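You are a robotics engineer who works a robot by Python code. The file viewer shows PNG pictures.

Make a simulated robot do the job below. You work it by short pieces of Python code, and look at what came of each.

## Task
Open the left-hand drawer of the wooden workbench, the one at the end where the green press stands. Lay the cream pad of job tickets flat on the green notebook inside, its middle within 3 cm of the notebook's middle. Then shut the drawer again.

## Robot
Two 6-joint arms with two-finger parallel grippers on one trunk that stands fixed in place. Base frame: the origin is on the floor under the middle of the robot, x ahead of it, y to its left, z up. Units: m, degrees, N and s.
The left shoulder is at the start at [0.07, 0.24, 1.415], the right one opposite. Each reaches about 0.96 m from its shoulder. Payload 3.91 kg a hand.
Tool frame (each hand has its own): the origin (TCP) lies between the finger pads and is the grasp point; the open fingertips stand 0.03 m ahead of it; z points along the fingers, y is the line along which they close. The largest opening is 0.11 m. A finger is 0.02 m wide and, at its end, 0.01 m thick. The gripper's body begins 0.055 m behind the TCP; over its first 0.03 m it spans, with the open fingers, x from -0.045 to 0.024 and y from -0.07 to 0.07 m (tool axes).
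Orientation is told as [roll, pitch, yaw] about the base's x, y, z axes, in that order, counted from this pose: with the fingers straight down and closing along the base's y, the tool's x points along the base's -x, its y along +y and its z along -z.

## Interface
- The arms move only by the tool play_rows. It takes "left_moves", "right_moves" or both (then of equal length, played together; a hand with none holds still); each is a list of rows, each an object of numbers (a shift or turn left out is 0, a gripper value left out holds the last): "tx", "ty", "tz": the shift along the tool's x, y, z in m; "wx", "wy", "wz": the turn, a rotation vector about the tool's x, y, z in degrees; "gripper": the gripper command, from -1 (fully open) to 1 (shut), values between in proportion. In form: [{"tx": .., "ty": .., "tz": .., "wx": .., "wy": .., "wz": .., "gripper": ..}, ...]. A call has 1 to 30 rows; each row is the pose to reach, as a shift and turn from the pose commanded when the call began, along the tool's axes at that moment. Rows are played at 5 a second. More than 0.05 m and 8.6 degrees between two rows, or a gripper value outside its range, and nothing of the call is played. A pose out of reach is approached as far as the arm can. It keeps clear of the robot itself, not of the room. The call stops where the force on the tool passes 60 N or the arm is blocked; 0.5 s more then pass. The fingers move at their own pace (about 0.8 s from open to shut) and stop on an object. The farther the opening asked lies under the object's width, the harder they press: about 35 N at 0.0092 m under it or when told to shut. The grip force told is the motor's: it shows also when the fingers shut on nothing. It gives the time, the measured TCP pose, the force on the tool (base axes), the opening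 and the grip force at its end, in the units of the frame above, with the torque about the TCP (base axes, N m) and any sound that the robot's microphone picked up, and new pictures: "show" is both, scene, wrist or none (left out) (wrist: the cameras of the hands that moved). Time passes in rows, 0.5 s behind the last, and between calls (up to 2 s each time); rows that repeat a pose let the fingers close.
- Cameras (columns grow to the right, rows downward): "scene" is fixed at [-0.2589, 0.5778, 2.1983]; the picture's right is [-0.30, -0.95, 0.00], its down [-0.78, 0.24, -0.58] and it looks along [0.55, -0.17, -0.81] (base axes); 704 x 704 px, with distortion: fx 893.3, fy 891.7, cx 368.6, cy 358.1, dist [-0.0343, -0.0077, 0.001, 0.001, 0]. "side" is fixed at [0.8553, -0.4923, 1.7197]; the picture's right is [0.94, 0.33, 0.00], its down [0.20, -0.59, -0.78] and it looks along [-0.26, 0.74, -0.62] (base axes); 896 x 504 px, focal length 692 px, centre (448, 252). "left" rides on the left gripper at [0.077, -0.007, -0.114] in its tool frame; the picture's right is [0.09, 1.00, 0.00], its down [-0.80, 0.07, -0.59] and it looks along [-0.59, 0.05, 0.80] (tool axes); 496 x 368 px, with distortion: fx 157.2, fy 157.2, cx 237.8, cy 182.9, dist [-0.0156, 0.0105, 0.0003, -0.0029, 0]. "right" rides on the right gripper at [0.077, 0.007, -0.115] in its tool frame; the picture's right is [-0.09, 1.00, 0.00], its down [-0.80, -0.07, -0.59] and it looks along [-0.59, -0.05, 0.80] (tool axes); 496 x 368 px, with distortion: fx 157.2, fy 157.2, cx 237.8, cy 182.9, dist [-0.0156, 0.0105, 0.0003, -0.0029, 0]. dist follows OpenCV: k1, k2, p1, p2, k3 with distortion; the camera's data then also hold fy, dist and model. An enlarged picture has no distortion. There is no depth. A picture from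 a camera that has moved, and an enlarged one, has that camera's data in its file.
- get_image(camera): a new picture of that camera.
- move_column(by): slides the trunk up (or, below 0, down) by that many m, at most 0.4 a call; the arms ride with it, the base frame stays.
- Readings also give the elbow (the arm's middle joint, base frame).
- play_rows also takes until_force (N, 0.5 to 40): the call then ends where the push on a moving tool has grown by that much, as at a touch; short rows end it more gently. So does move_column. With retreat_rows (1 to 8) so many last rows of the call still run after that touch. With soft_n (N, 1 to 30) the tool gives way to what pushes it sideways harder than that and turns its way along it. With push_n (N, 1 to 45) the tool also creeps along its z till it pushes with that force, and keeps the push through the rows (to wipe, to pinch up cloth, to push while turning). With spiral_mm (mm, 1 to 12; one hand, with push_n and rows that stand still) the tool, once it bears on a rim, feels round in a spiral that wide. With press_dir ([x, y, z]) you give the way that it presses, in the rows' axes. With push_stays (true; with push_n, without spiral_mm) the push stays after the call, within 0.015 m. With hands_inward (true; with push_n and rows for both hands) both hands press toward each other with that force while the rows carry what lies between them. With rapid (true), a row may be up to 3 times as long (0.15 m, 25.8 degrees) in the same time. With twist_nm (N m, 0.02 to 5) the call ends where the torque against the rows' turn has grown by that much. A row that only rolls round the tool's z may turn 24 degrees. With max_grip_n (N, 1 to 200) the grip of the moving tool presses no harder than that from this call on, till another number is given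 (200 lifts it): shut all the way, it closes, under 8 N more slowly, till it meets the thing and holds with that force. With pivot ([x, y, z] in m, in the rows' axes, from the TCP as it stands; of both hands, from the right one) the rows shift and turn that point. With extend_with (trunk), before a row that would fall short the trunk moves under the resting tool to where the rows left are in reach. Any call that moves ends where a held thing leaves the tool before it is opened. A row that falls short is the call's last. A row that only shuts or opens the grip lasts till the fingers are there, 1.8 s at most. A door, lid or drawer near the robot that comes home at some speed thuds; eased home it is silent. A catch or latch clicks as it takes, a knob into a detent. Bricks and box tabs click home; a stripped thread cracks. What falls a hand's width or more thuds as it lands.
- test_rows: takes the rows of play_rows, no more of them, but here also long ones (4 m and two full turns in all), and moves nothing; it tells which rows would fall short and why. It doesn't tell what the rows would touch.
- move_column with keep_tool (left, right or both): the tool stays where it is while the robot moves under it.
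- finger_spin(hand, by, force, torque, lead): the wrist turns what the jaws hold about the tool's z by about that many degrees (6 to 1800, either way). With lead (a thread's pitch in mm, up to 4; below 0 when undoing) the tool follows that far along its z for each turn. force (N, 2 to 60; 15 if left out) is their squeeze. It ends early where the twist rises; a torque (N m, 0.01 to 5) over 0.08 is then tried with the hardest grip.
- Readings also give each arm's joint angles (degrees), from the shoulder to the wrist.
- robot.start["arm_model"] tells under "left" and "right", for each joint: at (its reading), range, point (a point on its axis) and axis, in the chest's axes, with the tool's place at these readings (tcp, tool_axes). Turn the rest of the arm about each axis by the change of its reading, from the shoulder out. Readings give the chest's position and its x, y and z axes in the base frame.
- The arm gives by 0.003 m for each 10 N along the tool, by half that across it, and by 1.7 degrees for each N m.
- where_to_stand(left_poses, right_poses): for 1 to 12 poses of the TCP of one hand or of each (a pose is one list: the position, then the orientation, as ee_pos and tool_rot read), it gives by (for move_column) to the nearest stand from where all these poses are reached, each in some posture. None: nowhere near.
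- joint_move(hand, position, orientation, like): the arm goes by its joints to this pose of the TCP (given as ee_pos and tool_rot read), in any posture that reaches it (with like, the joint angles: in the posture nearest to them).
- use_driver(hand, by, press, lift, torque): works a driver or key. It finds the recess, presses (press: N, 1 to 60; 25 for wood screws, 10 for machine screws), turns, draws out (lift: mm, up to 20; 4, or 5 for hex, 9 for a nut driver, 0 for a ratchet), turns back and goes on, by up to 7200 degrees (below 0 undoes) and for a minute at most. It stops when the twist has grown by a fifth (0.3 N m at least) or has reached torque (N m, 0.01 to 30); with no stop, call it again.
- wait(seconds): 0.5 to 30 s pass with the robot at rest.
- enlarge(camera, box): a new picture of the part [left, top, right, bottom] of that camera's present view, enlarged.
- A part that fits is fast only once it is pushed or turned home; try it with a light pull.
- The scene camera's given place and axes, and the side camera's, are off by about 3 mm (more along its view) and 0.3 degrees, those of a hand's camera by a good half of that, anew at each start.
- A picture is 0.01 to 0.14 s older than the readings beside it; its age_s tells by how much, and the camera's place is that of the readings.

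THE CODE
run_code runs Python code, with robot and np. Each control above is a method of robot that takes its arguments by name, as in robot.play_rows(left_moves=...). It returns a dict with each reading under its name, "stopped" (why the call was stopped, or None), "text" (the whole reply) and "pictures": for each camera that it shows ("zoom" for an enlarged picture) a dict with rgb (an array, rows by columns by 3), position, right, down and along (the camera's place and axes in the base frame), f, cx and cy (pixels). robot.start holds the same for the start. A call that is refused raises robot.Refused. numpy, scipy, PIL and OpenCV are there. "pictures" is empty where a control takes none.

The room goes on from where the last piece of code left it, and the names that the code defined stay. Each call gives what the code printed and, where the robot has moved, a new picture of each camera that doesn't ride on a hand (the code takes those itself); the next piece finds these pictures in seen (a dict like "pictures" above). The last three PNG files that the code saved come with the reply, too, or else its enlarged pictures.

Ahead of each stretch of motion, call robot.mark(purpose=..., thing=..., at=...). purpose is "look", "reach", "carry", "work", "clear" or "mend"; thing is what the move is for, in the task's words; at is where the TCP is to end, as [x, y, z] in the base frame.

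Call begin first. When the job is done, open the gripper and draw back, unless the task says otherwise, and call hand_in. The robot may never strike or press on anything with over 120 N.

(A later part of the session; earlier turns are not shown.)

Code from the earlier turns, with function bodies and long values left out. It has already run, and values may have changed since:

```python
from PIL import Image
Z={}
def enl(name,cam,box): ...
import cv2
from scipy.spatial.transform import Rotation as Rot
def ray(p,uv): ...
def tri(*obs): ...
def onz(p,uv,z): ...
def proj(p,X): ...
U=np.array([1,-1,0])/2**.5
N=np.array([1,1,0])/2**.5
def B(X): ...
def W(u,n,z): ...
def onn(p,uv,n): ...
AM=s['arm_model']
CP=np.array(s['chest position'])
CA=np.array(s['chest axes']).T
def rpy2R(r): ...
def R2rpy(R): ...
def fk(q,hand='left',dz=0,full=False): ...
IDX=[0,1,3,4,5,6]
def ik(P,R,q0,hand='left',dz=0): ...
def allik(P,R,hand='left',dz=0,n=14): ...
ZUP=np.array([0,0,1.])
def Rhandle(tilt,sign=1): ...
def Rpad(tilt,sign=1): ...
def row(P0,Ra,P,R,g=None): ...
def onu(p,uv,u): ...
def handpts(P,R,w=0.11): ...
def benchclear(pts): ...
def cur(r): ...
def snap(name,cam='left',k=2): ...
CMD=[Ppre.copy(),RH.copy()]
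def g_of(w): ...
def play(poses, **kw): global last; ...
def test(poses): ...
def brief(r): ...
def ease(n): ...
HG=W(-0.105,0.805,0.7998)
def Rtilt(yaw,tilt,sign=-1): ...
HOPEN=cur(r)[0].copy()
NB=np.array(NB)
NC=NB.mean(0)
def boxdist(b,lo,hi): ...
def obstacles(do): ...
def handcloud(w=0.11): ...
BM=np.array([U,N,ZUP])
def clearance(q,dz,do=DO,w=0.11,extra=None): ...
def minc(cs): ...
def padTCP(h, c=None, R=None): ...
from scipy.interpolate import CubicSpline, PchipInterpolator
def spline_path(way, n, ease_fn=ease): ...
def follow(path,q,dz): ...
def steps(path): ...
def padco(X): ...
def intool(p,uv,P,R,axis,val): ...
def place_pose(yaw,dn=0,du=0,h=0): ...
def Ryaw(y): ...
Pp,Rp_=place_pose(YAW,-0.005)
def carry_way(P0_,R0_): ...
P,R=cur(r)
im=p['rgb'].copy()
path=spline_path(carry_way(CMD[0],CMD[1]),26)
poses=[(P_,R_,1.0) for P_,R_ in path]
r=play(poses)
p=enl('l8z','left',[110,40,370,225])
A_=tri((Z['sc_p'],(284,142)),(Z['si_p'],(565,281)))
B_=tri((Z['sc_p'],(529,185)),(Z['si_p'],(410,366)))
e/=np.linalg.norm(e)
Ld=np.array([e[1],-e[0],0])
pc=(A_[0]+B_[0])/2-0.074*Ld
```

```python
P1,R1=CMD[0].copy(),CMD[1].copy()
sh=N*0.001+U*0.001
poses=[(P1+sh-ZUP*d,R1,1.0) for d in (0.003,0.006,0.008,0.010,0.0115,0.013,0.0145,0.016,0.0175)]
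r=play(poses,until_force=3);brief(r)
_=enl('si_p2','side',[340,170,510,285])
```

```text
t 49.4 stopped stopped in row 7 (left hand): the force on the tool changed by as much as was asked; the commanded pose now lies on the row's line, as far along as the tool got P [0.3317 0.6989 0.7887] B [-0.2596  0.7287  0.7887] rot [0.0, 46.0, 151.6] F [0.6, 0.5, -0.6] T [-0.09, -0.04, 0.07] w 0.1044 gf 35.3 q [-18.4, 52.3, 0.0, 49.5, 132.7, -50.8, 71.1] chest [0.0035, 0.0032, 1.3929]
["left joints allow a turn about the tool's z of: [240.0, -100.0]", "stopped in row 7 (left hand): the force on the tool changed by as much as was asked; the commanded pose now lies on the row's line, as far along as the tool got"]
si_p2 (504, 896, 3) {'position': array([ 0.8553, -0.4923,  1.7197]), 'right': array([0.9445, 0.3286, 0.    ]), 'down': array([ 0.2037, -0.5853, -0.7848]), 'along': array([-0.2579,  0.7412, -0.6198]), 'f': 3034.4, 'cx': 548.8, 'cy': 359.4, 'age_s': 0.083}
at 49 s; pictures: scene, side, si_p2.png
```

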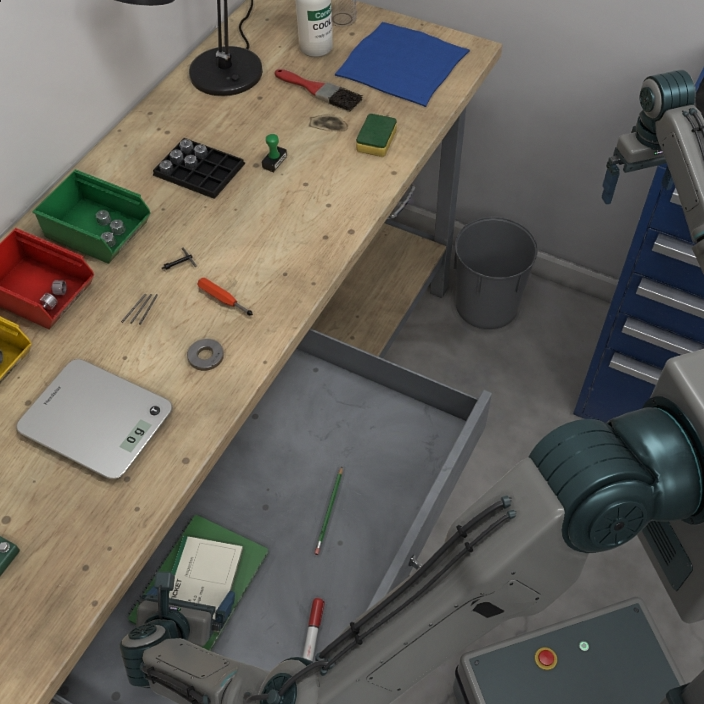

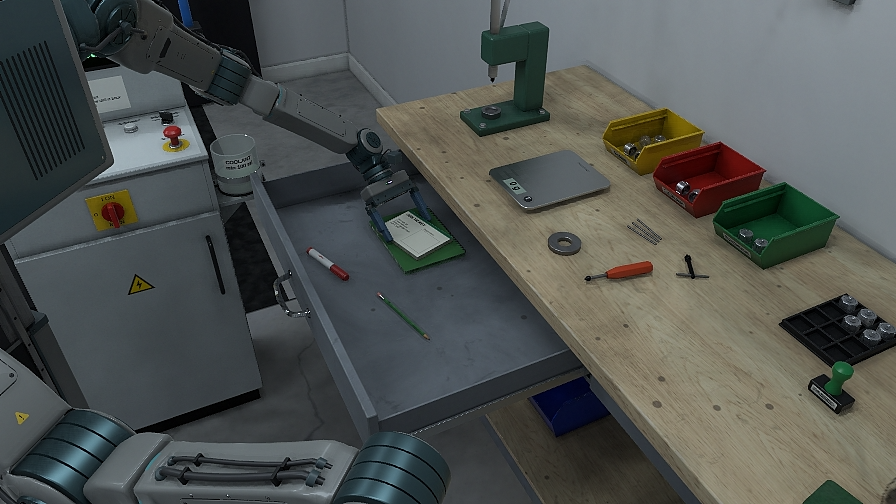

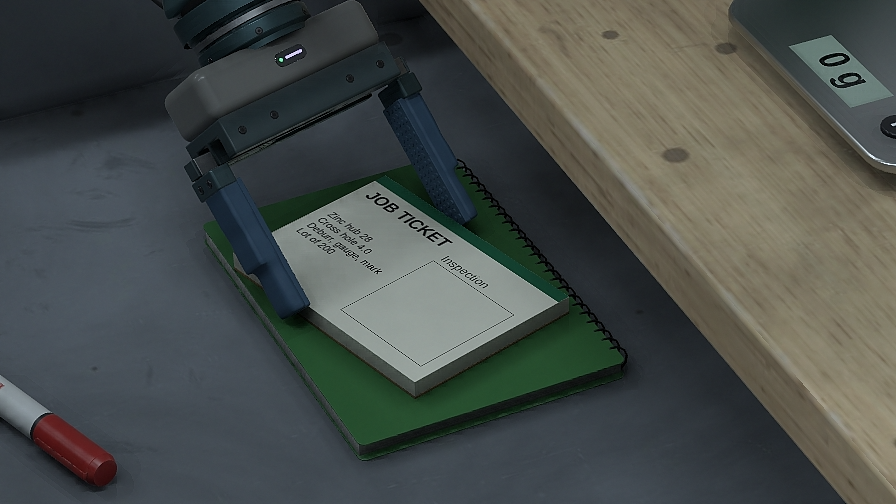

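```python
qc=np.array(r['left_joint angles']);DZ2=r['chest position'][2]-1.4154
P1,R1=CMD[0].copy(),CMD[1].copy()
b1=B(P1)
for A in [(-0.26,0.64,0.90,-25),(-0.25,0.62,0.93,-20),(-0.24,0.61,0.95,-20)]:
  qA,eA=ik(W(*A[:3]),Ryaw(A[3]),qc,dz=DZ2)
  for E in [(-0.11,0.345,0.87,19),(-0.11,0.35,0.91,20),(-0.11,0.37,0.95,22),(-0.11,0.40,0.97,22)]:
    qE,eE=ik(W(*E[:3]),Rhandle(E[3],-1),[-54,-10,0,114,77,37,24],dz=DZ2)
    cs=[clearance(qA+(qE-qA)*f,DZ2) for f in np.linspace(0,1,25)]
    print(A,np.round(qA).astype(int),round(eA,3),E,np.round(qE).astype(int),round(eE,3),{k:v for k,v in minc(cs).items() if k!='rwall'})
```

```text
(-0.26, 0.64, 0.9, -25) [-51  74   0  76 164 -45  68] 0.315 (-0.11, 0.345, 0.87, 19) [-55  -9   0 112  73  39  30] 0.0 {'slab': 0.075, 'front': -0.006, 'handle': 0.0, 'lwall': 0.084, 'floor': 0.0, 'machine': 0.039}
(-0.26, 0.64, 0.9, -25) [-51  74   0  76 164 -45  68] 0.315 (-0.11, 0.35, 0.91, 20) [-58 -10   0 120  80  37  21] 0.0 {'slab': 0.075, 'front': 0.0, 'handle': 0.0, 'lwall': 0.092, 'floor': 0.0, 'machine': 0.037}
(-0.26, 0.64, 0.9, -25) [-51  74   0  76 164 -45  68] 0.315 (-0.11, 0.37, 0.95, 22) [-59  -7   0 128  95  37   6] 0.0 {'slab': 0.075, 'front': 0.0, 'handle': 0.007, 'lwall': 0.104, 'floor': 0.016, 'machine': 0.036}
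(-0.26, 0.64, 0.9, -25) [-51  74   0  76 164 -45  68] 0.315 (-0.11, 0.4, 0.97, 22) [-57  -1   0 132 106  42  -2] 0.0 {'slab': 0.075, 'front': 0.0, 'handle': 0.0, 'lwall': 0.114, 'floor': 0.015, 'machine': 0.037}
(-0.25, 0.62, 0.93, -20) [-52  76   0  76 164 -53  72] 0.549 (-0.11, 0.345, 0.87, 19) [-55  -9   0 112  73  39  30] 0.0 {'slab': 0.087, 'front': -0.004, 'handle': 0.0, 'lwall': 0.087, 'floor': 0.0, 'machine': 0.038}
(-0.25, 0.62, 0.93, -20) [-52  76   0  76 164 -53  72] 0.549 (-0.11, 0.35, 0.91, 20) [-58 -10   0 120  80  37  21] 0.0 {'slab': 0.087, 'front': 0.0, 'handle': 0.0, 'lwall': 0.096, 'floor': 0.0, 'machine': 0.036}
(-0.25, 0.62, 0.93, -20) [-52  76   0  76 164 -53  72] 0.549 (-0.11, 0.37, 0.95, 22) [-59  -7   0 128  95  37   6] 0.0 {'slab': 0.087, 'front': 0.0, 'handle': 0.004, 'lwall': 0.108, 'floor': 0.023, 'machine': 0.035}
(-0.25, 0.62, 0.93, -20) [-52  76   0  76 164 -53  72] 0.549 (-0.11, 0.4, 0.97, 22) [-57  -1   0 132 106  42  -2] 0.0 {'slab': 0.087, 'front': 0.0, 'handle': 0.0, 'lwall': 0.119, 'floor': 0.035, 'machine': 0.036}
(-0.24, 0.61, 0.95, -20) [-52  77   0  76 164 -59  73] 0.653 (-0.11, 0.345, 0.87, 19) [-55  -9   0 112  73  39  30] 0.0 {'slab': 0.094, 'front': -0.003, 'handle': 0.0, 'lwall': 0.091, 'floor': 0.0, 'machine': 0.038}
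(-0.24, 0.61, 0.95, -20) [-52  77   0  76 164 -59  73] 0.653 (-0.11, 0.35, 0.91, 20) [-58 -10   0 120  80  37  21] 0.0 {'slab': 0.094, 'front': 0.0, 'handle': 0.0, 'lwall': 0.1, 'floor': 0.004, 'machine': 0.036}
(-0.24, 0.61, 0.95, -20) [-52  77   0  76 164 -59  73] 0.653 (-0.11, 0.37, 0.95, 22) [-59  -7   0 128  95  37   6] 0.0 {'slab': 0.094, 'front': 0.0, 'handle': 0.0, 'lwall': 0.113, 'floor': 0.029, 'machine': 0.035}
(-0.24, 0.61, 0.95, -20) [-52  77   0  76 164 -59  73] 0.653 (-0.11, 0.4, 0.97, 22) [-57  -1   0 132 106  42  -2] 0.0 {'slab': 0.094, 'front': 0.0, 'handle': 0.0, 'lwall': 0.125, 'floor': 0.045, 'machine': 0.037}
at 49 s; pictures: none, as the robot has not moved
```

```python
res=[]
for A in [(-0.13,0.665,0.87,-42),(-0.08,0.66,0.90,-44),(-0.03,0.65,0.93,-45),(0.0,0.64,0.95,-45),(0.0,0.60,0.96,-40)]:
  qA,eA=ik(W(*A[:3]),Ryaw(A[3]),[-20,55,0,88,105,-46,100],dz=DZ2)
  for E in [(-0.11,0.35,0.91,20),(-0.11,0.37,0.95,22),(-0.10,0.40,0.98,22),(-0.08,0.42,1.0,25)]:
    qE,eE=ik(W(*E[:3]),Rhandle(E[3],-1),[-54,-10,0,114,77,37,24],dz=DZ2)
    cs=[clearance(qA+(qE-qA)*f,DZ2) for f in np.linspace(0,1,25)]
    print(A,np.round(qA).astype(int),round(eA,3),E,np.round(qE).astype(int),round(eE,3),{k:v for k,v in minc(cs).items() if k not in('rwall','lwall')})
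```

```text
(-0.13, 0.665, 0.87, -42) [-30  60   0  83 124 -40  88] 0.0 (-0.11, 0.35, 0.91, 20) [-58 -10   0 120  80  37  21] 0.0 {'slab': 0.059, 'front': -0.008, 'handle': 0.0, 'floor': 0.0, 'machine': 0.085}
(-0.13, 0.665, 0.87, -42) [-30  60   0  83 124 -40  88] 0.0 (-0.11, 0.37, 0.95, 22) [-59  -7   0 128  95  37   6] 0.0 {'slab': 0.059, 'front': 0.0, 'handle': 0.0, 'floor': 0.012, 'machine': 0.084}
(-0.13, 0.665, 0.87, -42) [-30  60   0  83 124 -40  88] 0.0 (-0.1, 0.4, 0.98, 22) [-56  -4   0 134 107  41  -6] 0.0 {'slab': 0.059, 'front': 0.0, 'handle': 0.0, 'floor': 0.033, 'machine': 0.085}
(-0.13, 0.665, 0.87, -42) [-30  60   0  83 124 -40  88] 0.0 (-0.08, 0.42, 1.0, 25) [-52  -3   0 138 120  46 -20] 0.0 {'slab': 0.059, 'front': 0.0, 'handle': 0.025, 'floor': 0.051, 'machine': 0.087}
(-0.08, 0.66, 0.9, -44) [-27  61   0  89 114 -39 100] 0.0 (-0.11, 0.35, 0.91, 20) [-58 -10   0 120  80  37  21] 0.0 {'slab': 0.065, 'front': 0.0, 'handle': 0.0, 'floor': 0.019, 'machine': 0.092}
(-0.08, 0.66, 0.9, -44) [-27  61   0  89 114 -39 100] 0.0 (-0.11, 0.37, 0.95, 22) [-59  -7   0 128  95  37   6] 0.0 {'slab': 0.065, 'front': 0.0, 'handle': 0.003, 'floor': 0.048, 'machine': 0.09}
(-0.08, 0.66, 0.9, -44) [-27  61   0  89 114 -39 100] 0.0 (-0.1, 0.4, 0.98, 22) [-56  -4   0 134 107  41  -6] 0.0 {'slab': 0.065, 'front': 0.0, 'handle': 0.034, 'floor': 0.072, 'machine': 0.091}
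(-0.08, 0.66, 0.9, -44) [-27  61   0  89 114 -39 100] 0.0 (-0.08, 0.42, 1.0, 25) [-52  -3   0 138 120  46 -20] 0.0 {'slab': 0.065, 'front': 0.005, 'handle': 0.064, 'floor': 0.091, 'machine': 0.093}
(-0.03, 0.65, 0.93, -45) [-23  60   0  96 102 -41 113] 0.0 (-0.11, 0.35, 0.91, 20) [-58 -10   0 120  80  37  21] 0.0 {'slab': 0.079, 'front': 0.0, 'handle': 0.001, 'floor': 0.052, 'machine': 0.103}
(-0.03, 0.65, 0.93, -45) [-23  60   0  96 102 -41 113] 0.0 (-0.11, 0.37, 0.95, 22) [-59  -7   0 128  95  37   6] 0.0 {'slab': 0.079, 'front': 0.0, 'handle': 0.044, 'floor': 0.086, 'machine': 0.101}
(-0.03, 0.65, 0.93, -45) [-23  60   0  96 102 -41 113] 0.0 (-0.1, 0.4, 0.98, 22) [-56  -4   0 134 107  41  -6] 0.0 {'slab': 0.079, 'front': 0.012, 'handle': 0.075, 'floor': 0.113, 'machine': 0.102}
(-0.03, 0.65, 0.93, -45) [-23  60   0  96 102 -41 113] 0.0 (-0.08, 0.42, 1.0, 25) [-52  -3   0 138 120  46 -20] 0.0 {'slab': 0.079, 'front': 0.041, 'handle': 0.103, 'floor': 0.133, 'machine': 0.104}
(0.0, 0.64, 0.95, -45) [-21  58   0 101  94 -42 122] 0.0 (-0.11, 0.35, 0.91, 20) [-58 -10   0 120  80  37  21] 0.0 {'slab': 0.093, 'front': 0.0, 'handle': 0.012, 'floor': 0.073, 'machine': 0.111}
(0.0, 0.64, 0.95, -45) [-21  58   0 101  94 -42 122] 0.0 (-0.11, 0.37, 0.95, 22) [-59  -7   0 128  95  37   6] 0.0 {'slab': 0.093, 'front': 0.001, 'handle': 0.057, 'floor': 0.111, 'machine': 0.109}
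(0.0, 0.64, 0.95, -45) [-21  58   0 101  94 -42 122] 0.0 (-0.1, 0.4, 0.98, 22) [-56  -4   0 134 107  41  -6] 0.0 {'slab': 0.093, 'front': 0.035, 'handle': 0.094, 'floor': 0.141, 'machine': 0.11}
(0.0, 0.64, 0.95, -45) [-21  58   0 101  94 -42 122] 0.0 (-0.08, 0.42, 1.0, 25) [-52  -3   0 138 120  46 -20] 0.0 {'slab': 0.093, 'front': 0.066, 'handle': 0.122, 'floor': 0.16, 'machine': 0.112}
(0.0, 0.6, 0.96, -40) [-29  63   0 110  86 -31 137] 0.0 (-0.11, 0.35, 0.91, 20) [-58 -10   0 120  80  37  21] 0.0 {'slab': 0.133, 'front': 0.0, 'handle': 0.027, 'floor': 0.096, 'machine': 0.084}
(0.0, 0.6, 0.96, -40) [-29  63   0 110  86 -31 137] 0.0 (-0.11, 0.37, 0.95, 22) [-59  -7   0 128  95  37   6] 0.0 {'slab': 0.133, 'front': 0.024, 'handle': 0.069, 'floor': 0.133, 'machine': 0.083}
(0.0, 0.6, 0.96, -40) [-29  63   0 110  86 -31 137] 0.0 (-0.1, 0.4, 0.98, 22) [-56  -4   0 134 107  41  -6] 0.0 {'slab': 0.133, 'front': 0.054, 'handle': 0.102, 'floor': 0.164, 'machine': 0.084}
(0.0, 0.6, 0.96, -40) [-29  63   0 110  86 -31 137] 0.0 (-0.08, 0.42, 1.0, 25) [-52  -3   0 138 120  46 -20] 0.0 {'slab': 0.133, 'front': 0.074, 'handle': 0.122, 'floor': 0.182, 'machine': 0.086}
at 49 s; pictures: none, as the robot has not moved
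```

```python
from scipy.optimize import minimize
import time
# faster FK
_m=AM['left'];_pt=np.array(_m['point']);_ax=np.array(_m['axis']);_at=np.array(_m['at'])
def fk(q,hand='left',dz=0,full=False):
    R=np.eye(3);t=np.zeros(3);pts=[]
    for i in range(7):
        p=_pt[i];pts.append(R@p+t)
        if i==2: continue
        Ri=cv2.Rodrigues(_ax[i]/np.linalg.norm(_ax[i])*np.radians(q[i]-_at[i]))[0]
        t=t+R@(p-Ri@p);R=R@Ri
    P=CA@(R@np.array(_m['tcp'])+t)+CP+[0,0,dz];RR=CA@R@np.array(_m['tool_axes']).T
    if full: return P,RR,[CA@x+CP+[0,0,dz] for x in pts]
    return P,RR
_hc={}
_handcloud=handcloud
def handcloud(w=0.11):
    if w not in _hc: _hc[w]=_handcloud(w)
    return _hc[w]
RHC=rpy2R([-75.0,0,135.0]);HC=W(-0.1055,B(HOPEN)[1],0.7998)
Pa=P1-R1[:,2]*0.022+ZUP*0.008-N*0.004       # fingertips above the pad
Pz=HC-RHC[:,2]*0.046
qs_,e1=ik(Pa,R1,qc,dz=DZ2);qz,e2=ik(Pz,RHC,[-46,-7,0,93,61,47,45],dz=DZ2);print(np.round(qs_),e1,np.round(qz),e2)
v0=np.array([[-33,57,0,76,130,-33,72],[-50,42,0,115,125,8,45],[-56,2,0,130,108,38,0],[-55,-9,0,114,77,38,25]],float)
tt=np.array([0,0.2,0.42,0.66,0.85,1.0])
rg=np.array(_m['range'])
def jpath(x,n=26,f=None):
    v=np.zeros((4,7));v[:,IDX]=x.reshape(4,6)
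    return CubicSpline(tt,np.vstack([qs_,v,qz]),bc_type='natural')(np.linspace(0,1,n) if f is None else f)
def cost(x,verbose=False):
    Q=jpath(x);Ps=np.array([fk(q,dz=DZ2)[0] for q in Q])
    c=25*np.sum(np.diff(Ps,axis=0)**2)*3+25*np.sum(np.radians(np.diff(Q,axis=0))**2)*0.05+400*np.sum(np.diff(Ps,2,axis=0)**2)
    for i,q in enumerate(Q):
        s_=i/(len(Q)-1)
        cl=clearance(q,DZ2,w=0.11 if s_<0.3 else 0.04)
        want=dict(slab=min(0.05,0.02+0.25*s_),front=0.05,handle=min(0.03,0.015+0.15*(1-s_)),lwall=0.05,floor=min(0.06,0.03+0.3*s_),machine=0.08)
        c+=sum(300*max(0,want[k]-cl[k])**2 for k in want)
    c+=0.01*np.sum(np.maximum(0,rg[IDX,0]+8-Q[:,IDX])**2+np.maximum(0,Q[:,IDX]-rg[IDX,1]+8)**2)+0.01*np.sum(np.maximum(0,Q[:,1]-68)**2)
    return c
t0=time.time()
o=minimize(lambda y:cost(y*30),v0[:,IDX].ravel()/30,method='L-BFGS-B',options=dict(maxiter=35,eps=1e-4));xo=o.x*30
print(o.fun,time.time()-t0)
for q in jpath(xo,22): print(B(fk(q,dz=DZ2)[0]),np.round(q).astype(int),{k:round(float(v),3) for k,v in clearance(q,DZ2,w=0.04).items() if k!='rwall'})
```

```text
[-24.  56.   0.  54. 139. -49.  71.] 6.685372119830762e-13 [-48.  -8.   0.  98.  62.  46.  43.] 6.263010429594336e-15
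2.1529724143307285 19.61430263519287
[-0.2748  0.7202  0.812 ] [-24  56   0  54 139 -49  71] {'slab': 0.022, 'front': 0.156, 'handle': 0.245, 'lwall': 0.082, 'floor': 0.037, 'machine': 0.111}
[-0.243   0.7064  0.8197] [-27  56   0  60 141 -46  70] {'slab': 0.036, 'front': 0.151, 'handle': 0.221, 'lwall': 0.098, 'floor': 0.045, 'machine': 0.103}
[-0.2115  0.6895  0.8274] [-30  56   0  67 142 -43  70] {'slab': 0.052, 'front': 0.146, 'handle': 0.195, 'lwall': 0.117, 'floor': 0.053, 'machine': 0.095}
[-0.1808  0.6712  0.8342] [-32  56   0  73 143 -38  68] {'slab': 0.071, 'front': 0.131, 'handle': 0.17, 'lwall': 0.138, 'floor': 0.06, 'machine': 0.089}
[-0.1514  0.6539  0.8401] [-34  55   0  80 142 -32  66] {'slab': 0.092, 'front': 0.113, 'handle': 0.149, 'lwall': 0.162, 'floor': 0.064, 'machine': 0.083}
[-0.1236  0.6401  0.8463] [-35  54   0  86 141 -24  62] {'slab': 0.109, 'front': 0.096, 'handle': 0.134, 'lwall': 0.187, 'floor': 0.067, 'machine': 0.08}
[-0.0987  0.6298  0.8552] [-36  52   0  92 137 -15  57] {'slab': 0.124, 'front': 0.081, 'handle': 0.122, 'lwall': 0.208, 'floor': 0.073, 'machine': 0.078}
[-0.078   0.621   0.8687] [-37  49   0  98 133  -5  51] {'slab': 0.133, 'front': 0.069, 'handle': 0.113, 'lwall': 0.223, 'floor': 0.083, 'machine': 0.078}
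[-0.0626  0.6112  0.8865] [-38  47   0 103 128   5  46] {'slab': 0.142, 'front': 0.059, 'handle': 0.107, 'lwall': 0.234, 'floor': 0.1, 'machine': 0.078}
[-0.053   0.5975  0.9061] [-39  44   0 108 123  13  41] {'slab': 0.156, 'front': 0.052, 'handle': 0.103, 'lwall': 0.245, 'floor': 0.119, 'machine': 0.079}
[-0.0483  0.5786  0.9244] [-41  40   0 112 117  19  38] {'slab': 0.179, 'front': 0.048, 'handle': 0.102, 'lwall': 0.256, 'floor': 0.134, 'machine': 0.079}
[-0.0475  0.5557  0.9395] [-43  36   0 116 111  23  35] {'slab': 0.206, 'front': 0.047, 'handle': 0.101, 'lwall': 0.269, 'floor': 0.145, 'machine': 0.079}
[-0.0499  0.53    0.9504] [-45  32   0 119 106  26  34] {'slab': 0.236, 'front': 0.046, 'handle': 0.1, 'lwall': 0.285, 'floor': 0.153, 'machine': 0.081}
[-0.0547  0.5026  0.9567] [-48  27   0 121 100  28  33] {'slab': 0.264, 'front': 0.048, 'handle': 0.098, 'lwall': 0.305, 'floor': 0.157, 'machine': 0.087}
[-0.0613  0.4739  0.958 ] [-50  20   0 123  95  29  34] {'slab': 0.292, 'front': 0.054, 'handle': 0.099, 'lwall': 0.329, 'floor': 0.163, 'machine': 0.099}
[-0.0687  0.4447  0.9541] [-53  13   0 124  90  30  35] {'slab': 0.32, 'front': 0.061, 'handle': 0.096, 'lwall': 0.356, 'floor': 0.17, 'machine': 0.119}
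[-0.0762  0.4172  0.9447] [-54   6   0 123  86  31  36] {'slab': 0.345, 'front': 0.051, 'handle': 0.097, 'lwall': 0.367, 'floor': 0.161, 'machine': 0.146}
[-0.0828  0.3928  0.9286] [-55  -1   0 122  81  32  38] {'slab': 0.367, 'front': 0.043, 'handle': 0.084, 'lwall': 0.366, 'floor': 0.149, 'machine': 0.175}
[-0.0883  0.3732  0.9051] [-55  -6   0 118  77  34  39] {'slab': 0.385, 'front': 0.047, 'handle': 0.06, 'lwall': 0.366, 'floor': 0.135, 'machine': 0.2}
[-0.0938  0.3597  0.8752] [-54  -8   0 113  72  37  40] {'slab': 0.398, 'front': 0.052, 'handle': 0.033, 'lwall': 0.363, 'floor': 0.118, 'machine': 0.217}
[-0.0996  0.3513  0.8428] [-51  -8   0 106  67  41  42] {'slab': 0.407, 'front': 0.051, 'handle': 0.02, 'lwall': 0.36, 'floor': 0.102, 'machine': 0.226}
[-0.1055  0.3462  0.8117] [-48  -8   0  98  62  46  43] {'slab': 0.414, 'front': 0.056, 'handle': 0.021, 'lwall': 0.357, 'floor': 0.093, 'machine': 0.233}
at 49 s; pictures: none, as the robot has not moved
```

```python
FS=14/21
f1=np.linspace(0,FS,19)
arc1=[fk(q,dz=DZ2) for q in jpath(xo,f=f1)]
poses1=[(P1,R1,-1.0),(P1-R1[:,2]*0.011+ZUP*0.005,R1,-1.0)]+[(P_,R_,-1.0 if i<6 else g_of(0.04)) for i,(P_,R_) in enumerate(arc1)]
print(len(poses1),steps(poses1));print(test(poses1))
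f2=np.linspace(FS,1,9)[1:]
arc2=[fk(q,dz=DZ2) for q in jpath(xo,f=f2)]
poses2=[(P_,R_,g_of(0.04)) for P_,R_ in arc2]+[(HC-RHC[:,2]*d,RHC,g_of(0.04)) for d in (0.03,0.012,0.0)]
print(test((poses1+poses2)[2:]))
print([round(np.degrees(Rot.from_matrix(a[1].T@b[1]).magnitude()),1) for a,b in zip(poses1+poses2,(poses1+poses2)[1:])])
```

```text
21 (np.float64(0.028513874220487404), np.float64(8.118436207535591))
every row is in reach
every row is in reach
[np.float64(0.0), np.float64(0.0), np.float64(2.3), np.float64(2.2), np.float64(2.1), np.float64(2.3), np.float64(3.2), np.float64(4.7), np.float64(6.3), np.float64(7.4), np.float64(8.1), np.float64(8.1), np.float64(7.6), np.float64(6.6), np.float64(5.4), np.float64(4.4), np.float64(3.5), np.float64(2.8), np.float64(2.7), np.float64(3.1), np.float64(4.3), np.float64(4.9), np.float64(4.9), np.float64(4.4), np.float64(4.0), np.float64(4.3), np.float64(4.9), np.float64(5.4), np.float64(0.0), np.float64(0.0), np.float64(0.0)]
at 49 s; pictures: scene, side
```

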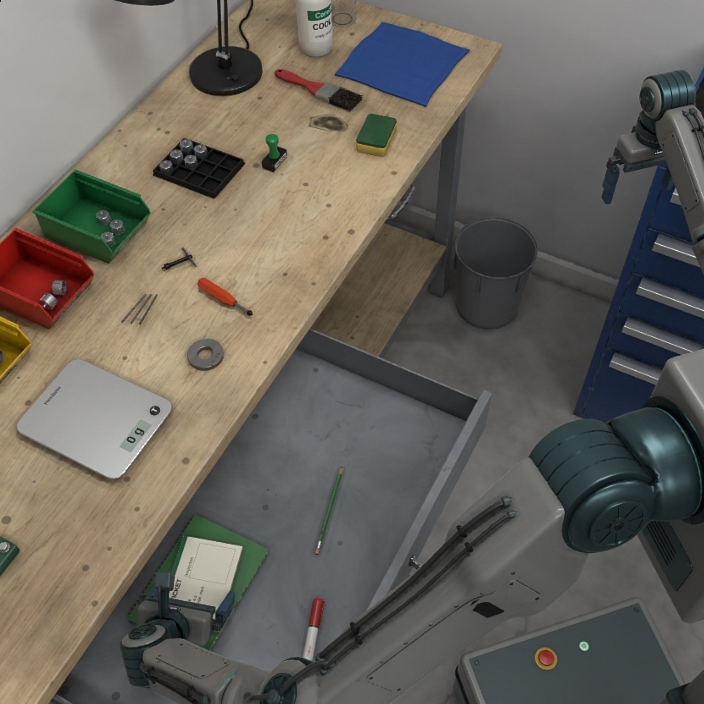

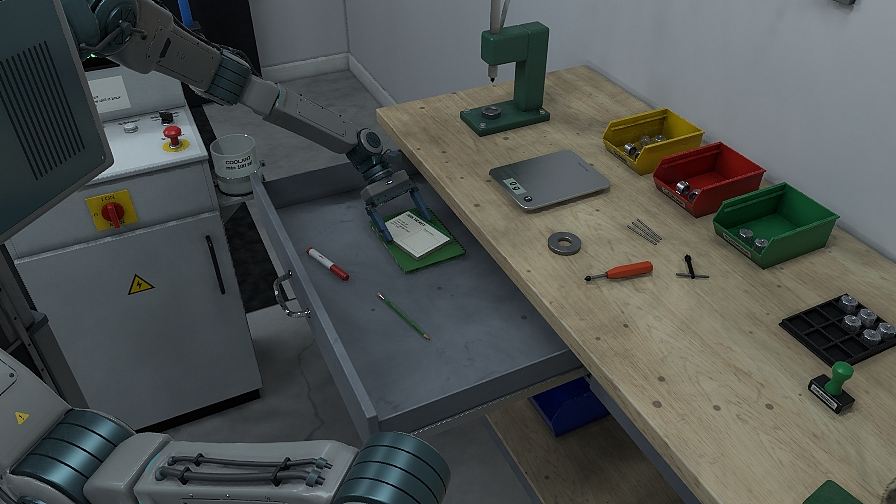

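```python
poses1[1]=(P1+ZUP*0.013,R1,-1.0)
poses1[2]=(P1+ZUP*0.024-N*0.006+U*0.002,R1,-1.0)
print([B(p_[0]) for p_ in poses1[:6]],steps(poses1));t=test(poses1);print(t)
if t.startswith('every'):
    robot.mark(purpose='clear',thing='cream pad of job tickets',at=[float(x) for x in poses1[-1][0]])
    r=play(poses1);brief(r);print('aim',B(poses1[-1][0]),R2rpy(poses1[-1][1]))
    _=enl('si_p3','side',[350,195,490,280]);_=enl('sc_p3','scene',[115,500,285,670])
```

```text
[array([-0.2596,  0.7287,  0.7887]), array([-0.2596,  0.7287,  0.8017]), array([-0.2576,  0.7227,  0.8127]), array([-0.2501,  0.7098,  0.818 ]), array([-0.2254,  0.6973,  0.824 ]), array([-0.2012,  0.6834,  0.8298])] (np.float64(0.028513874220487404), np.float64(8.118436207535591))
every row is in reach
t 55.4 stopped None P [0.2938 0.3758 0.956 ] B [-0.058   0.4735  0.956 ] rot [-76.8, 16.6, 112.0] F [0.8, 0.1, 0.1] T [-0.01, -0.01, 0.0] w 0.0396 gf 0.0 q [-50.3, 19.6, 0.0, 123.0, 95.2, 28.8, 32.8] chest [0.0026, 0.0005, 1.3939]
["left joints allow a turn about the tool's z of: [200.0, -140.0]"]
aim [-0.0613  0.4739  0.958 ] [-77.1207  16.7555 111.9263]
si_p3 (504, 896, 3) {'position': array([ 0.8553, -0.4923,  1.7197]), 'right': array([0.9445, 0.3286, 0.    ]), 'down': array([ 0.2037, -0.5853, -0.7848]), 'along': array([-0.2579,  0.7412, -0.6198]), 'f': 4105.3, 'cx': 614.0, 'cy': 338.0, 'age_s': 0.076}
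sc_p3 (704, 704, 3) {'position': array([-0.2589,  0.5778,  2.1983]), 'right': array([-0.2988, -0.9543,  0.    ]), 'down': array([-0.7771,  0.2433, -0.5804]), 'along': array([ 0.5539, -0.1734, -0.8143]), 'f': 3651.3, 'cx': 1045.5, 'cy': -581.7, 'age_s': 0.071}
at 55 s; pictures: scene, side, si_p3.png, sc_p3.png
```

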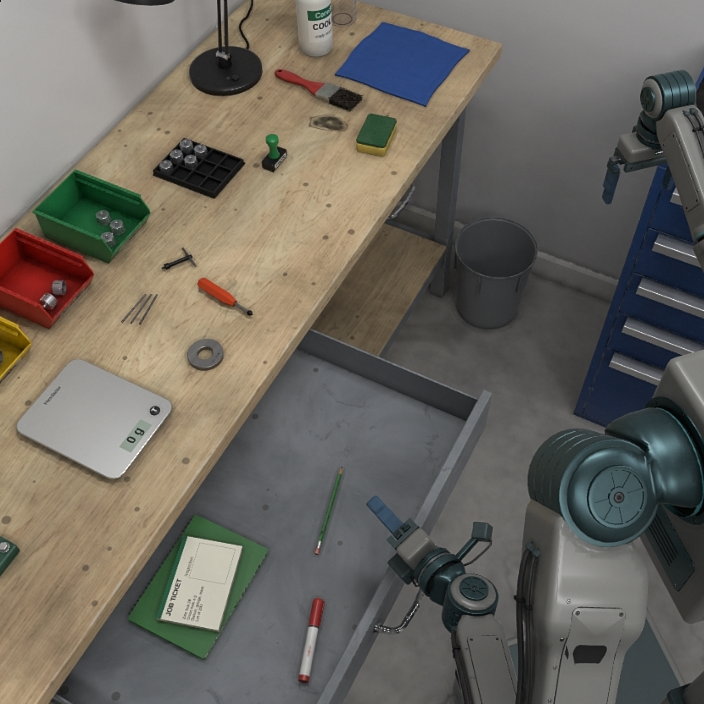

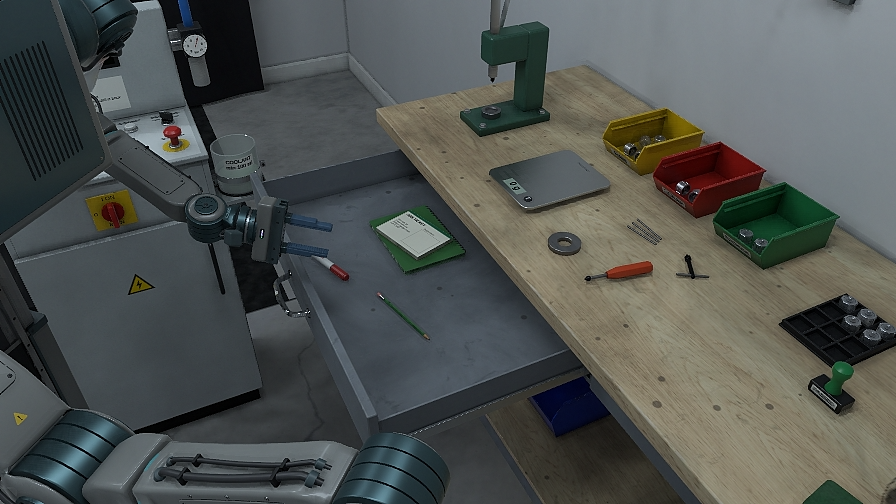

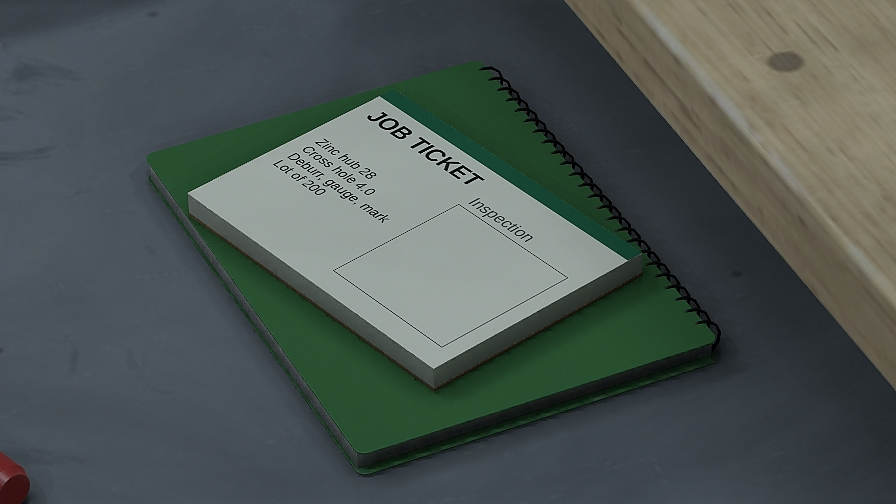

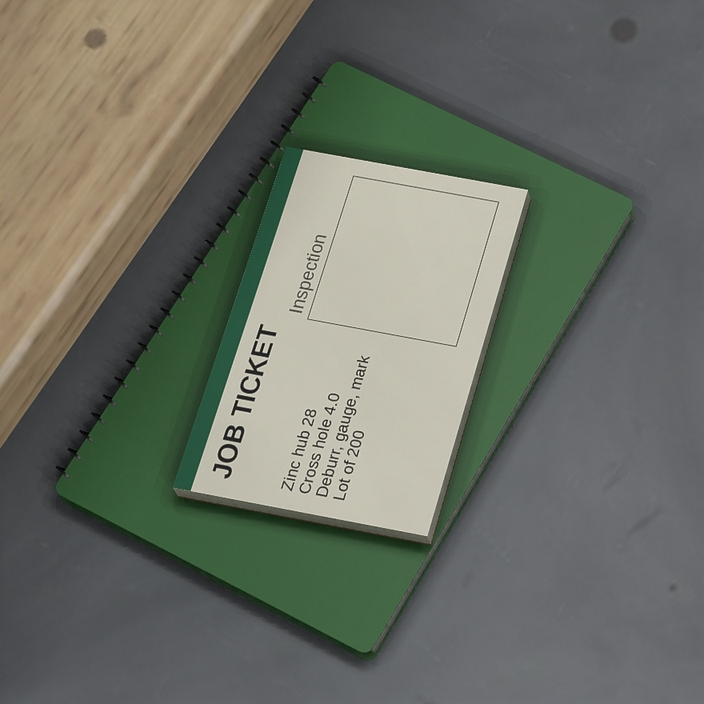

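```python
PP=np.array([tri((Z['sc_p3'],a),(Z['si_p3'],b))[0] for a,b in [((285,147),(642,252)),((528,190),(434,368)),((430,536),(188,193)),((174,488),(394,89))]])
print(PP@BM.T,'offset',B(PP.mean(0))-B(NC))
CMD[0],CMD[1]=cur(r)
poses=poses2+[(HC,RHC,1.0)]
print([B(p_[0]) for p_ in poses]);t=test(poses);print(steps(poses),t)
if t.startswith('every') and np.linalg.norm((PP.mean(0)-NC)[:2])<0.015:
    robot.mark(purpose='reach',thing='handle of the left-hand drawer',at=[float(x) for x in HC])
    r=play(poses);brief(r);p=snap('l9')
```

```text
[[-0.1708  0.8093  0.7708]
 [-0.14    0.7084  0.7713]
 [-0.2814  0.6654  0.7713]
 [-0.3121  0.7662  0.7707]] offset [ 0.     -0.0044  0.0126]
[array([-0.0678,  0.4483,  0.9549]), array([-0.0744,  0.4238,  0.9476]), array([-0.0804,  0.4015,  0.9355]), array([-0.0856,  0.3823,  0.9178]), array([-0.0904,  0.3675,  0.8945]), array([-0.0952,  0.3572,  0.8672]), array([-0.1004,  0.3505,  0.8388]), array([-0.1055,  0.3462,  0.8117]), array([-0.1055,  0.3616,  0.8076]), array([-0.1055,  0.379 ,  0.8029]), array([-0.1055,  0.3906,  0.7998]), array([-0.1055,  0.3906,  0.7998])]
(np.float64(0.029613910586103215), np.float64(5.365736532825576)) every row is in reach
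t 58.7 stopped None P [0.202  0.3517 0.8013] B [-0.1059  0.3915  0.8013] rot [-75.2, -0.2, 135.1] F [-0.3, 1.2, 3.5] T [0.18, 0.15, -0.04] w 0.0112 gf 35.1 q [-44.2, -2.8, 0.0, 96.3, 69.4, 45.7, 38.9] chest [0.002, -0.0014, 1.3942]
["left joints allow a turn about the tool's z of: [210.0, -130.0]"]
at 59 s; pictures: scene, side, l9.png
```

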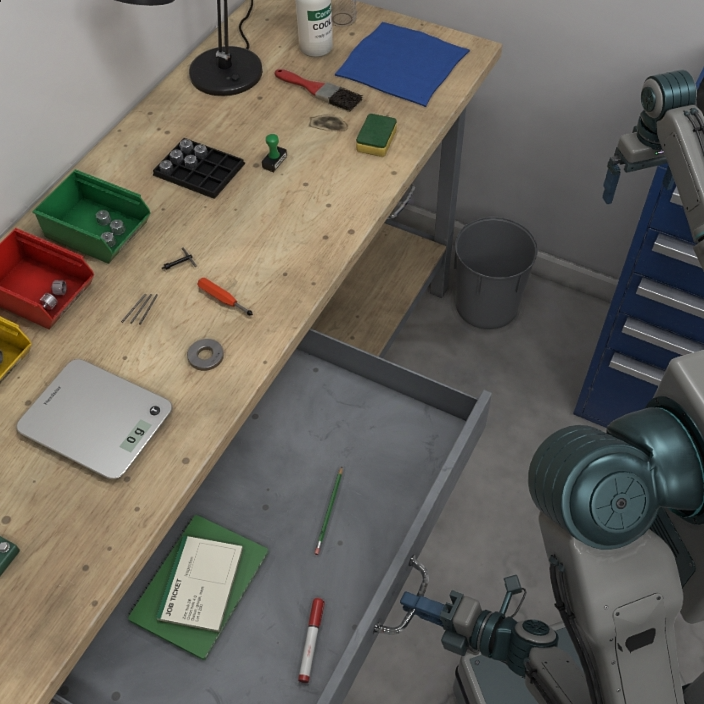

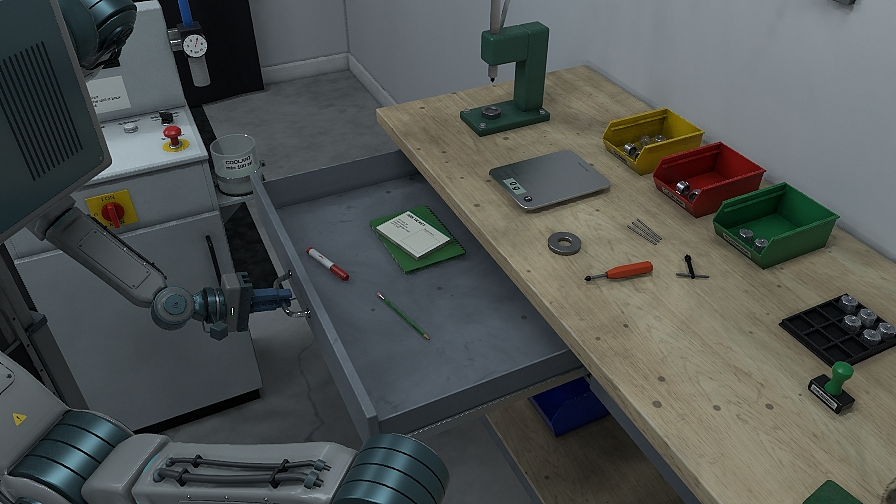

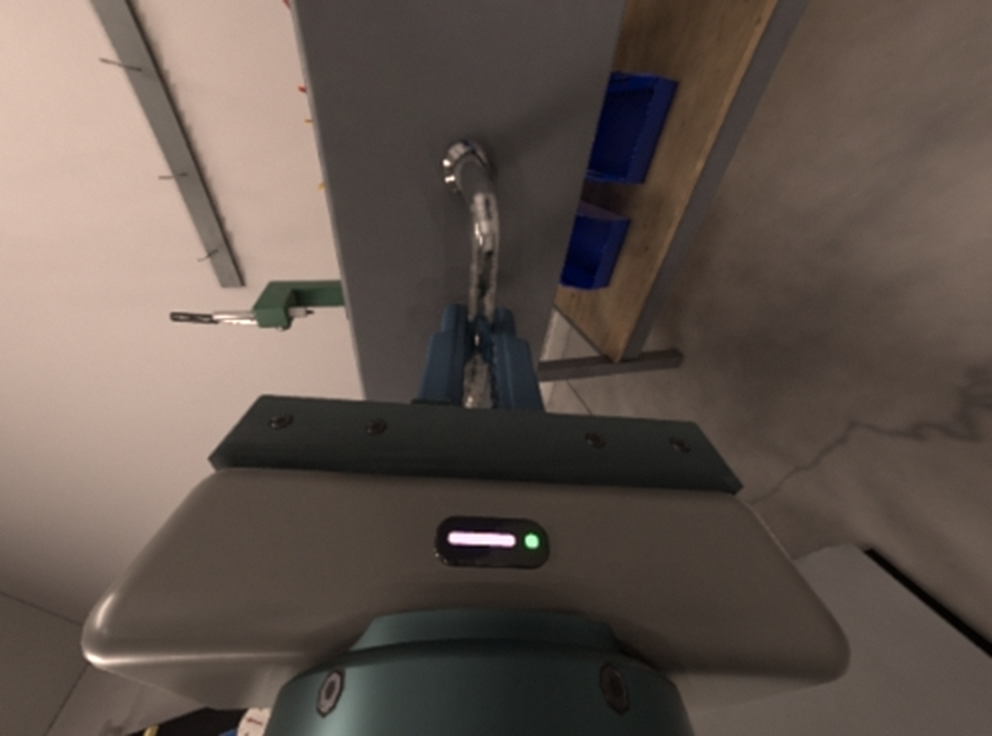

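```python
P1,R1=CMD[0].copy(),CMD[1].copy()
Pe=W(-0.105,0.792,0.7998)
def ease2(n):
    x=np.arange(1,n+1)/n;return 0.75*(x*x*(3-2*x))+0.25*x
poses=[(P1+(Pe-P1)*f,R1,1.0) for f in ease2(24)]
t=test(poses);print(t)
robot.mark(purpose='work',thing='left-hand drawer',at=[float(x) for x in HG])
r=play(poses,soft_n=10);brief(r)
if r['stopped'] is None and abs(B(cur(r)[0])[1]-0.792)<0.006:
    P1,R1=CMD[0].copy(),CMD[1].copy()
    poses=[(P1+N*d,R1,1.0) for d in np.arange(1,9)*0.003]
    r=play(poses,until_force=10);brief(r)
p=snap('l10')
```

```text
every row is in reach
t 64.1 stopped None P [0.4866 0.6357 0.8016] B [-0.1054  0.7936  0.8016] rot [-75.1, -0.5, 135.0] F [5.3, -4.1, -0.8] T [0.24, 0.25, -0.03] w 0.0112 gf 35.1 q [-6.4, 27.6, 0.0, 66.5, 106.1, 33.1, 26.8] chest [0.0054, -0.0003, 1.3921]
["left joints allow a turn about the tool's z of: [200.0, -140.0]"]
t 66.1 stopped stopped in row 8 (left hand): the force on the tool changed by as much as was asked; the commanded pose now lies on the row's line, as far along as the tool got P [0.4957 0.6444 0.8   ] B [-0.1051  0.8062  0.8   ] rot [-75.0, -0.5, 135.1] F [1.1, -5.7, -0.5] T [0.24, 0.28, -0.08] w 0.0112 gf 35.0 q [-4.6, 27.9, 0.0, 64.2, 105.6, 32.0, 27.3] chest [0.0033, 0.0016, 1.3934]
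["left joints allow a turn about the tool's z of: [200.0, -140.0]", 'heard: click', "stopped in row 8 (left hand): the force on the tool changed by as much as was asked; the commanded pose now lies on the row's line, as far along as the tool got"]
at 66 s; pictures: scene, side, l10.png
```

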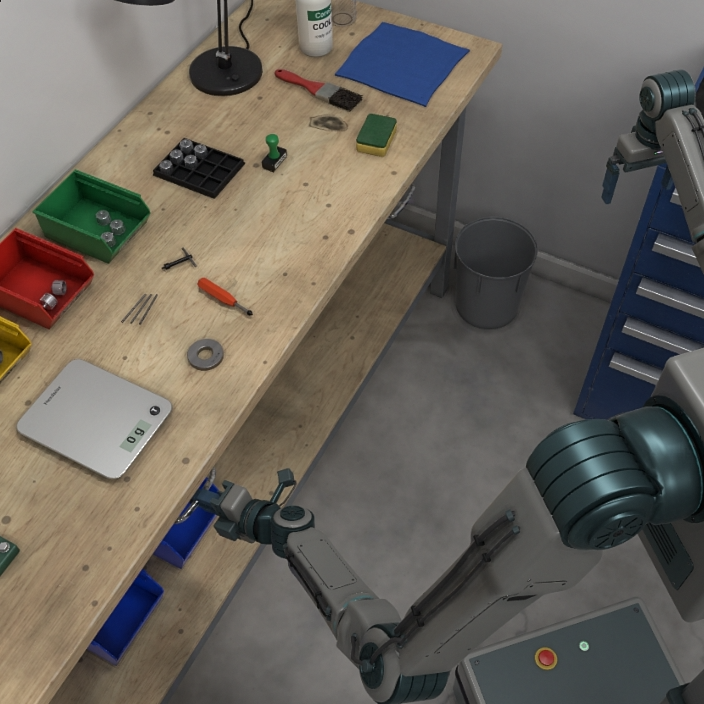

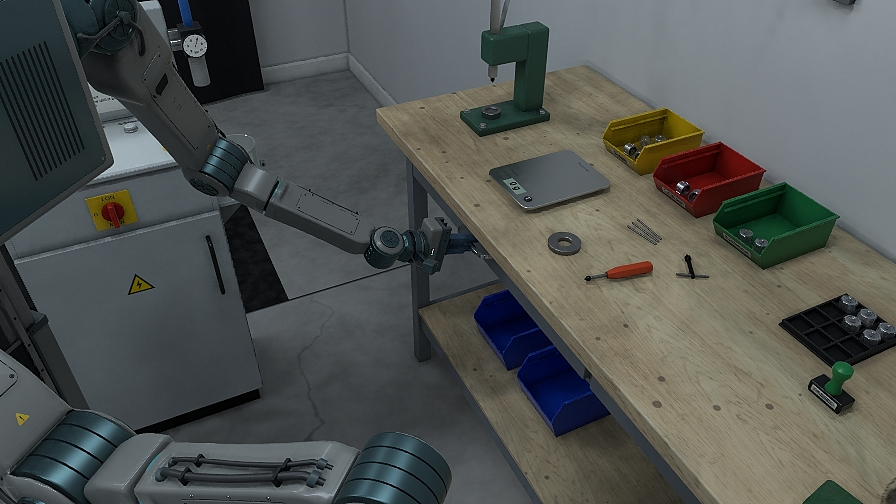

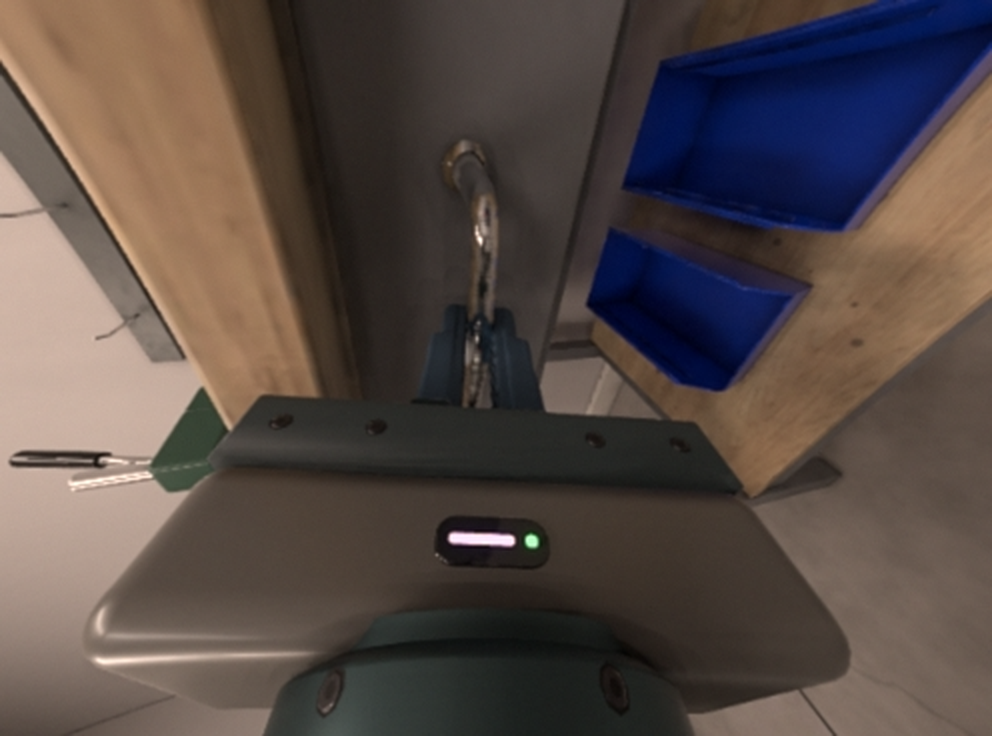

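```python
P1,R1=CMD[0].copy(),CMD[1].copy()
Pe=P1-R1[:,2]*0.17
poses=[(P1,R1,g_of(0.04))]+[(P1+(Pe-P1)*f,R1,g_of(0.04) if f<0.5 else -1.0) for f in ease(9)]
print(test(poses))
robot.mark(purpose='clear',thing='handle of the left-hand drawer',at=[float(x) for x in Pe])
r=play(poses);brief(r)
a=enl('si_h_end','side',[450,215,510,270]);b=enl('si_r_end','side',[540,320,640,420]);c=enl('sc_h_end','scene',[160,455,235,535])
Image.fromarray(np.vstack([Z['si_h2']['rgb'],a['rgb']])).save('si_h_end.png')
Image.fromarray(np.vstack([Z['si_r']['rgb'],b['rgb']])).save('si_r_end.png')
Image.fromarray(np.hstack([Z['sc_h2']['rgb'],c['rgb']])).save('sc_h_end.png')
```

```text
every row is in reach
t 69.6 stopped None P [0.3793 0.5307 0.8448] B [-0.1071  0.6435  0.8448] rot [-75.0, 0.1, 135.5] F [-0.2, 1.0, 0.4] T [-0.01, -0.02, 0.04] w 0.11 gf 0.1 q [-26.2, 23.3, 0.0, 94.5, 111.8, 45.3, 16.7] chest [0.0036, 0.0005, 1.393]
["left joints allow a turn about the tool's z of: [190.0, -150.0]"]
si_h_end (504, 896, 3) {'position': array([ 0.8553, -0.4923,  1.7197]), 'right': array([0.9445, 0.3286, 0.    ]), 'down': array([ 0.2037, -0.5853, -0.7848]), 'along': array([-0.2579,  0.7412, -0.6198]), 'f': 6344.6, 'cx': 154.8, 'cy': 339.1, 'age_s': 0.106}
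si_r_end (504, 896, 3) {'position': array([ 0.8553, -0.4923,  1.7197]), 'right': array([0.9445, 0.3286, 0.    ]), 'down': array([ 0.2037, -0.5853, -0.7848]), 'along': array([-0.2579,  0.7412, -0.6198]), 'f': 3489.5, 'cx': -267.7, 'cy': -342.7, 'age_s': 0.106}
sc_h_end (704, 704, 3) {'position': array([-0.2589,  0.5778,  2.1983]), 'right': array([-0.2988, -0.9543,  0.    ]), 'down': array([-0.7771,  0.2433, -0.5804]), 'along': array([ 0.5539, -0.1734, -0.8143]), 'f': 7799.4, 'cx': 1850.1, 'cy': -848.2, 'age_s': 0.102}
at 70 s; pictures: scene, side, si_h_end.png, si_r_end.png, sc_h_end.png
```

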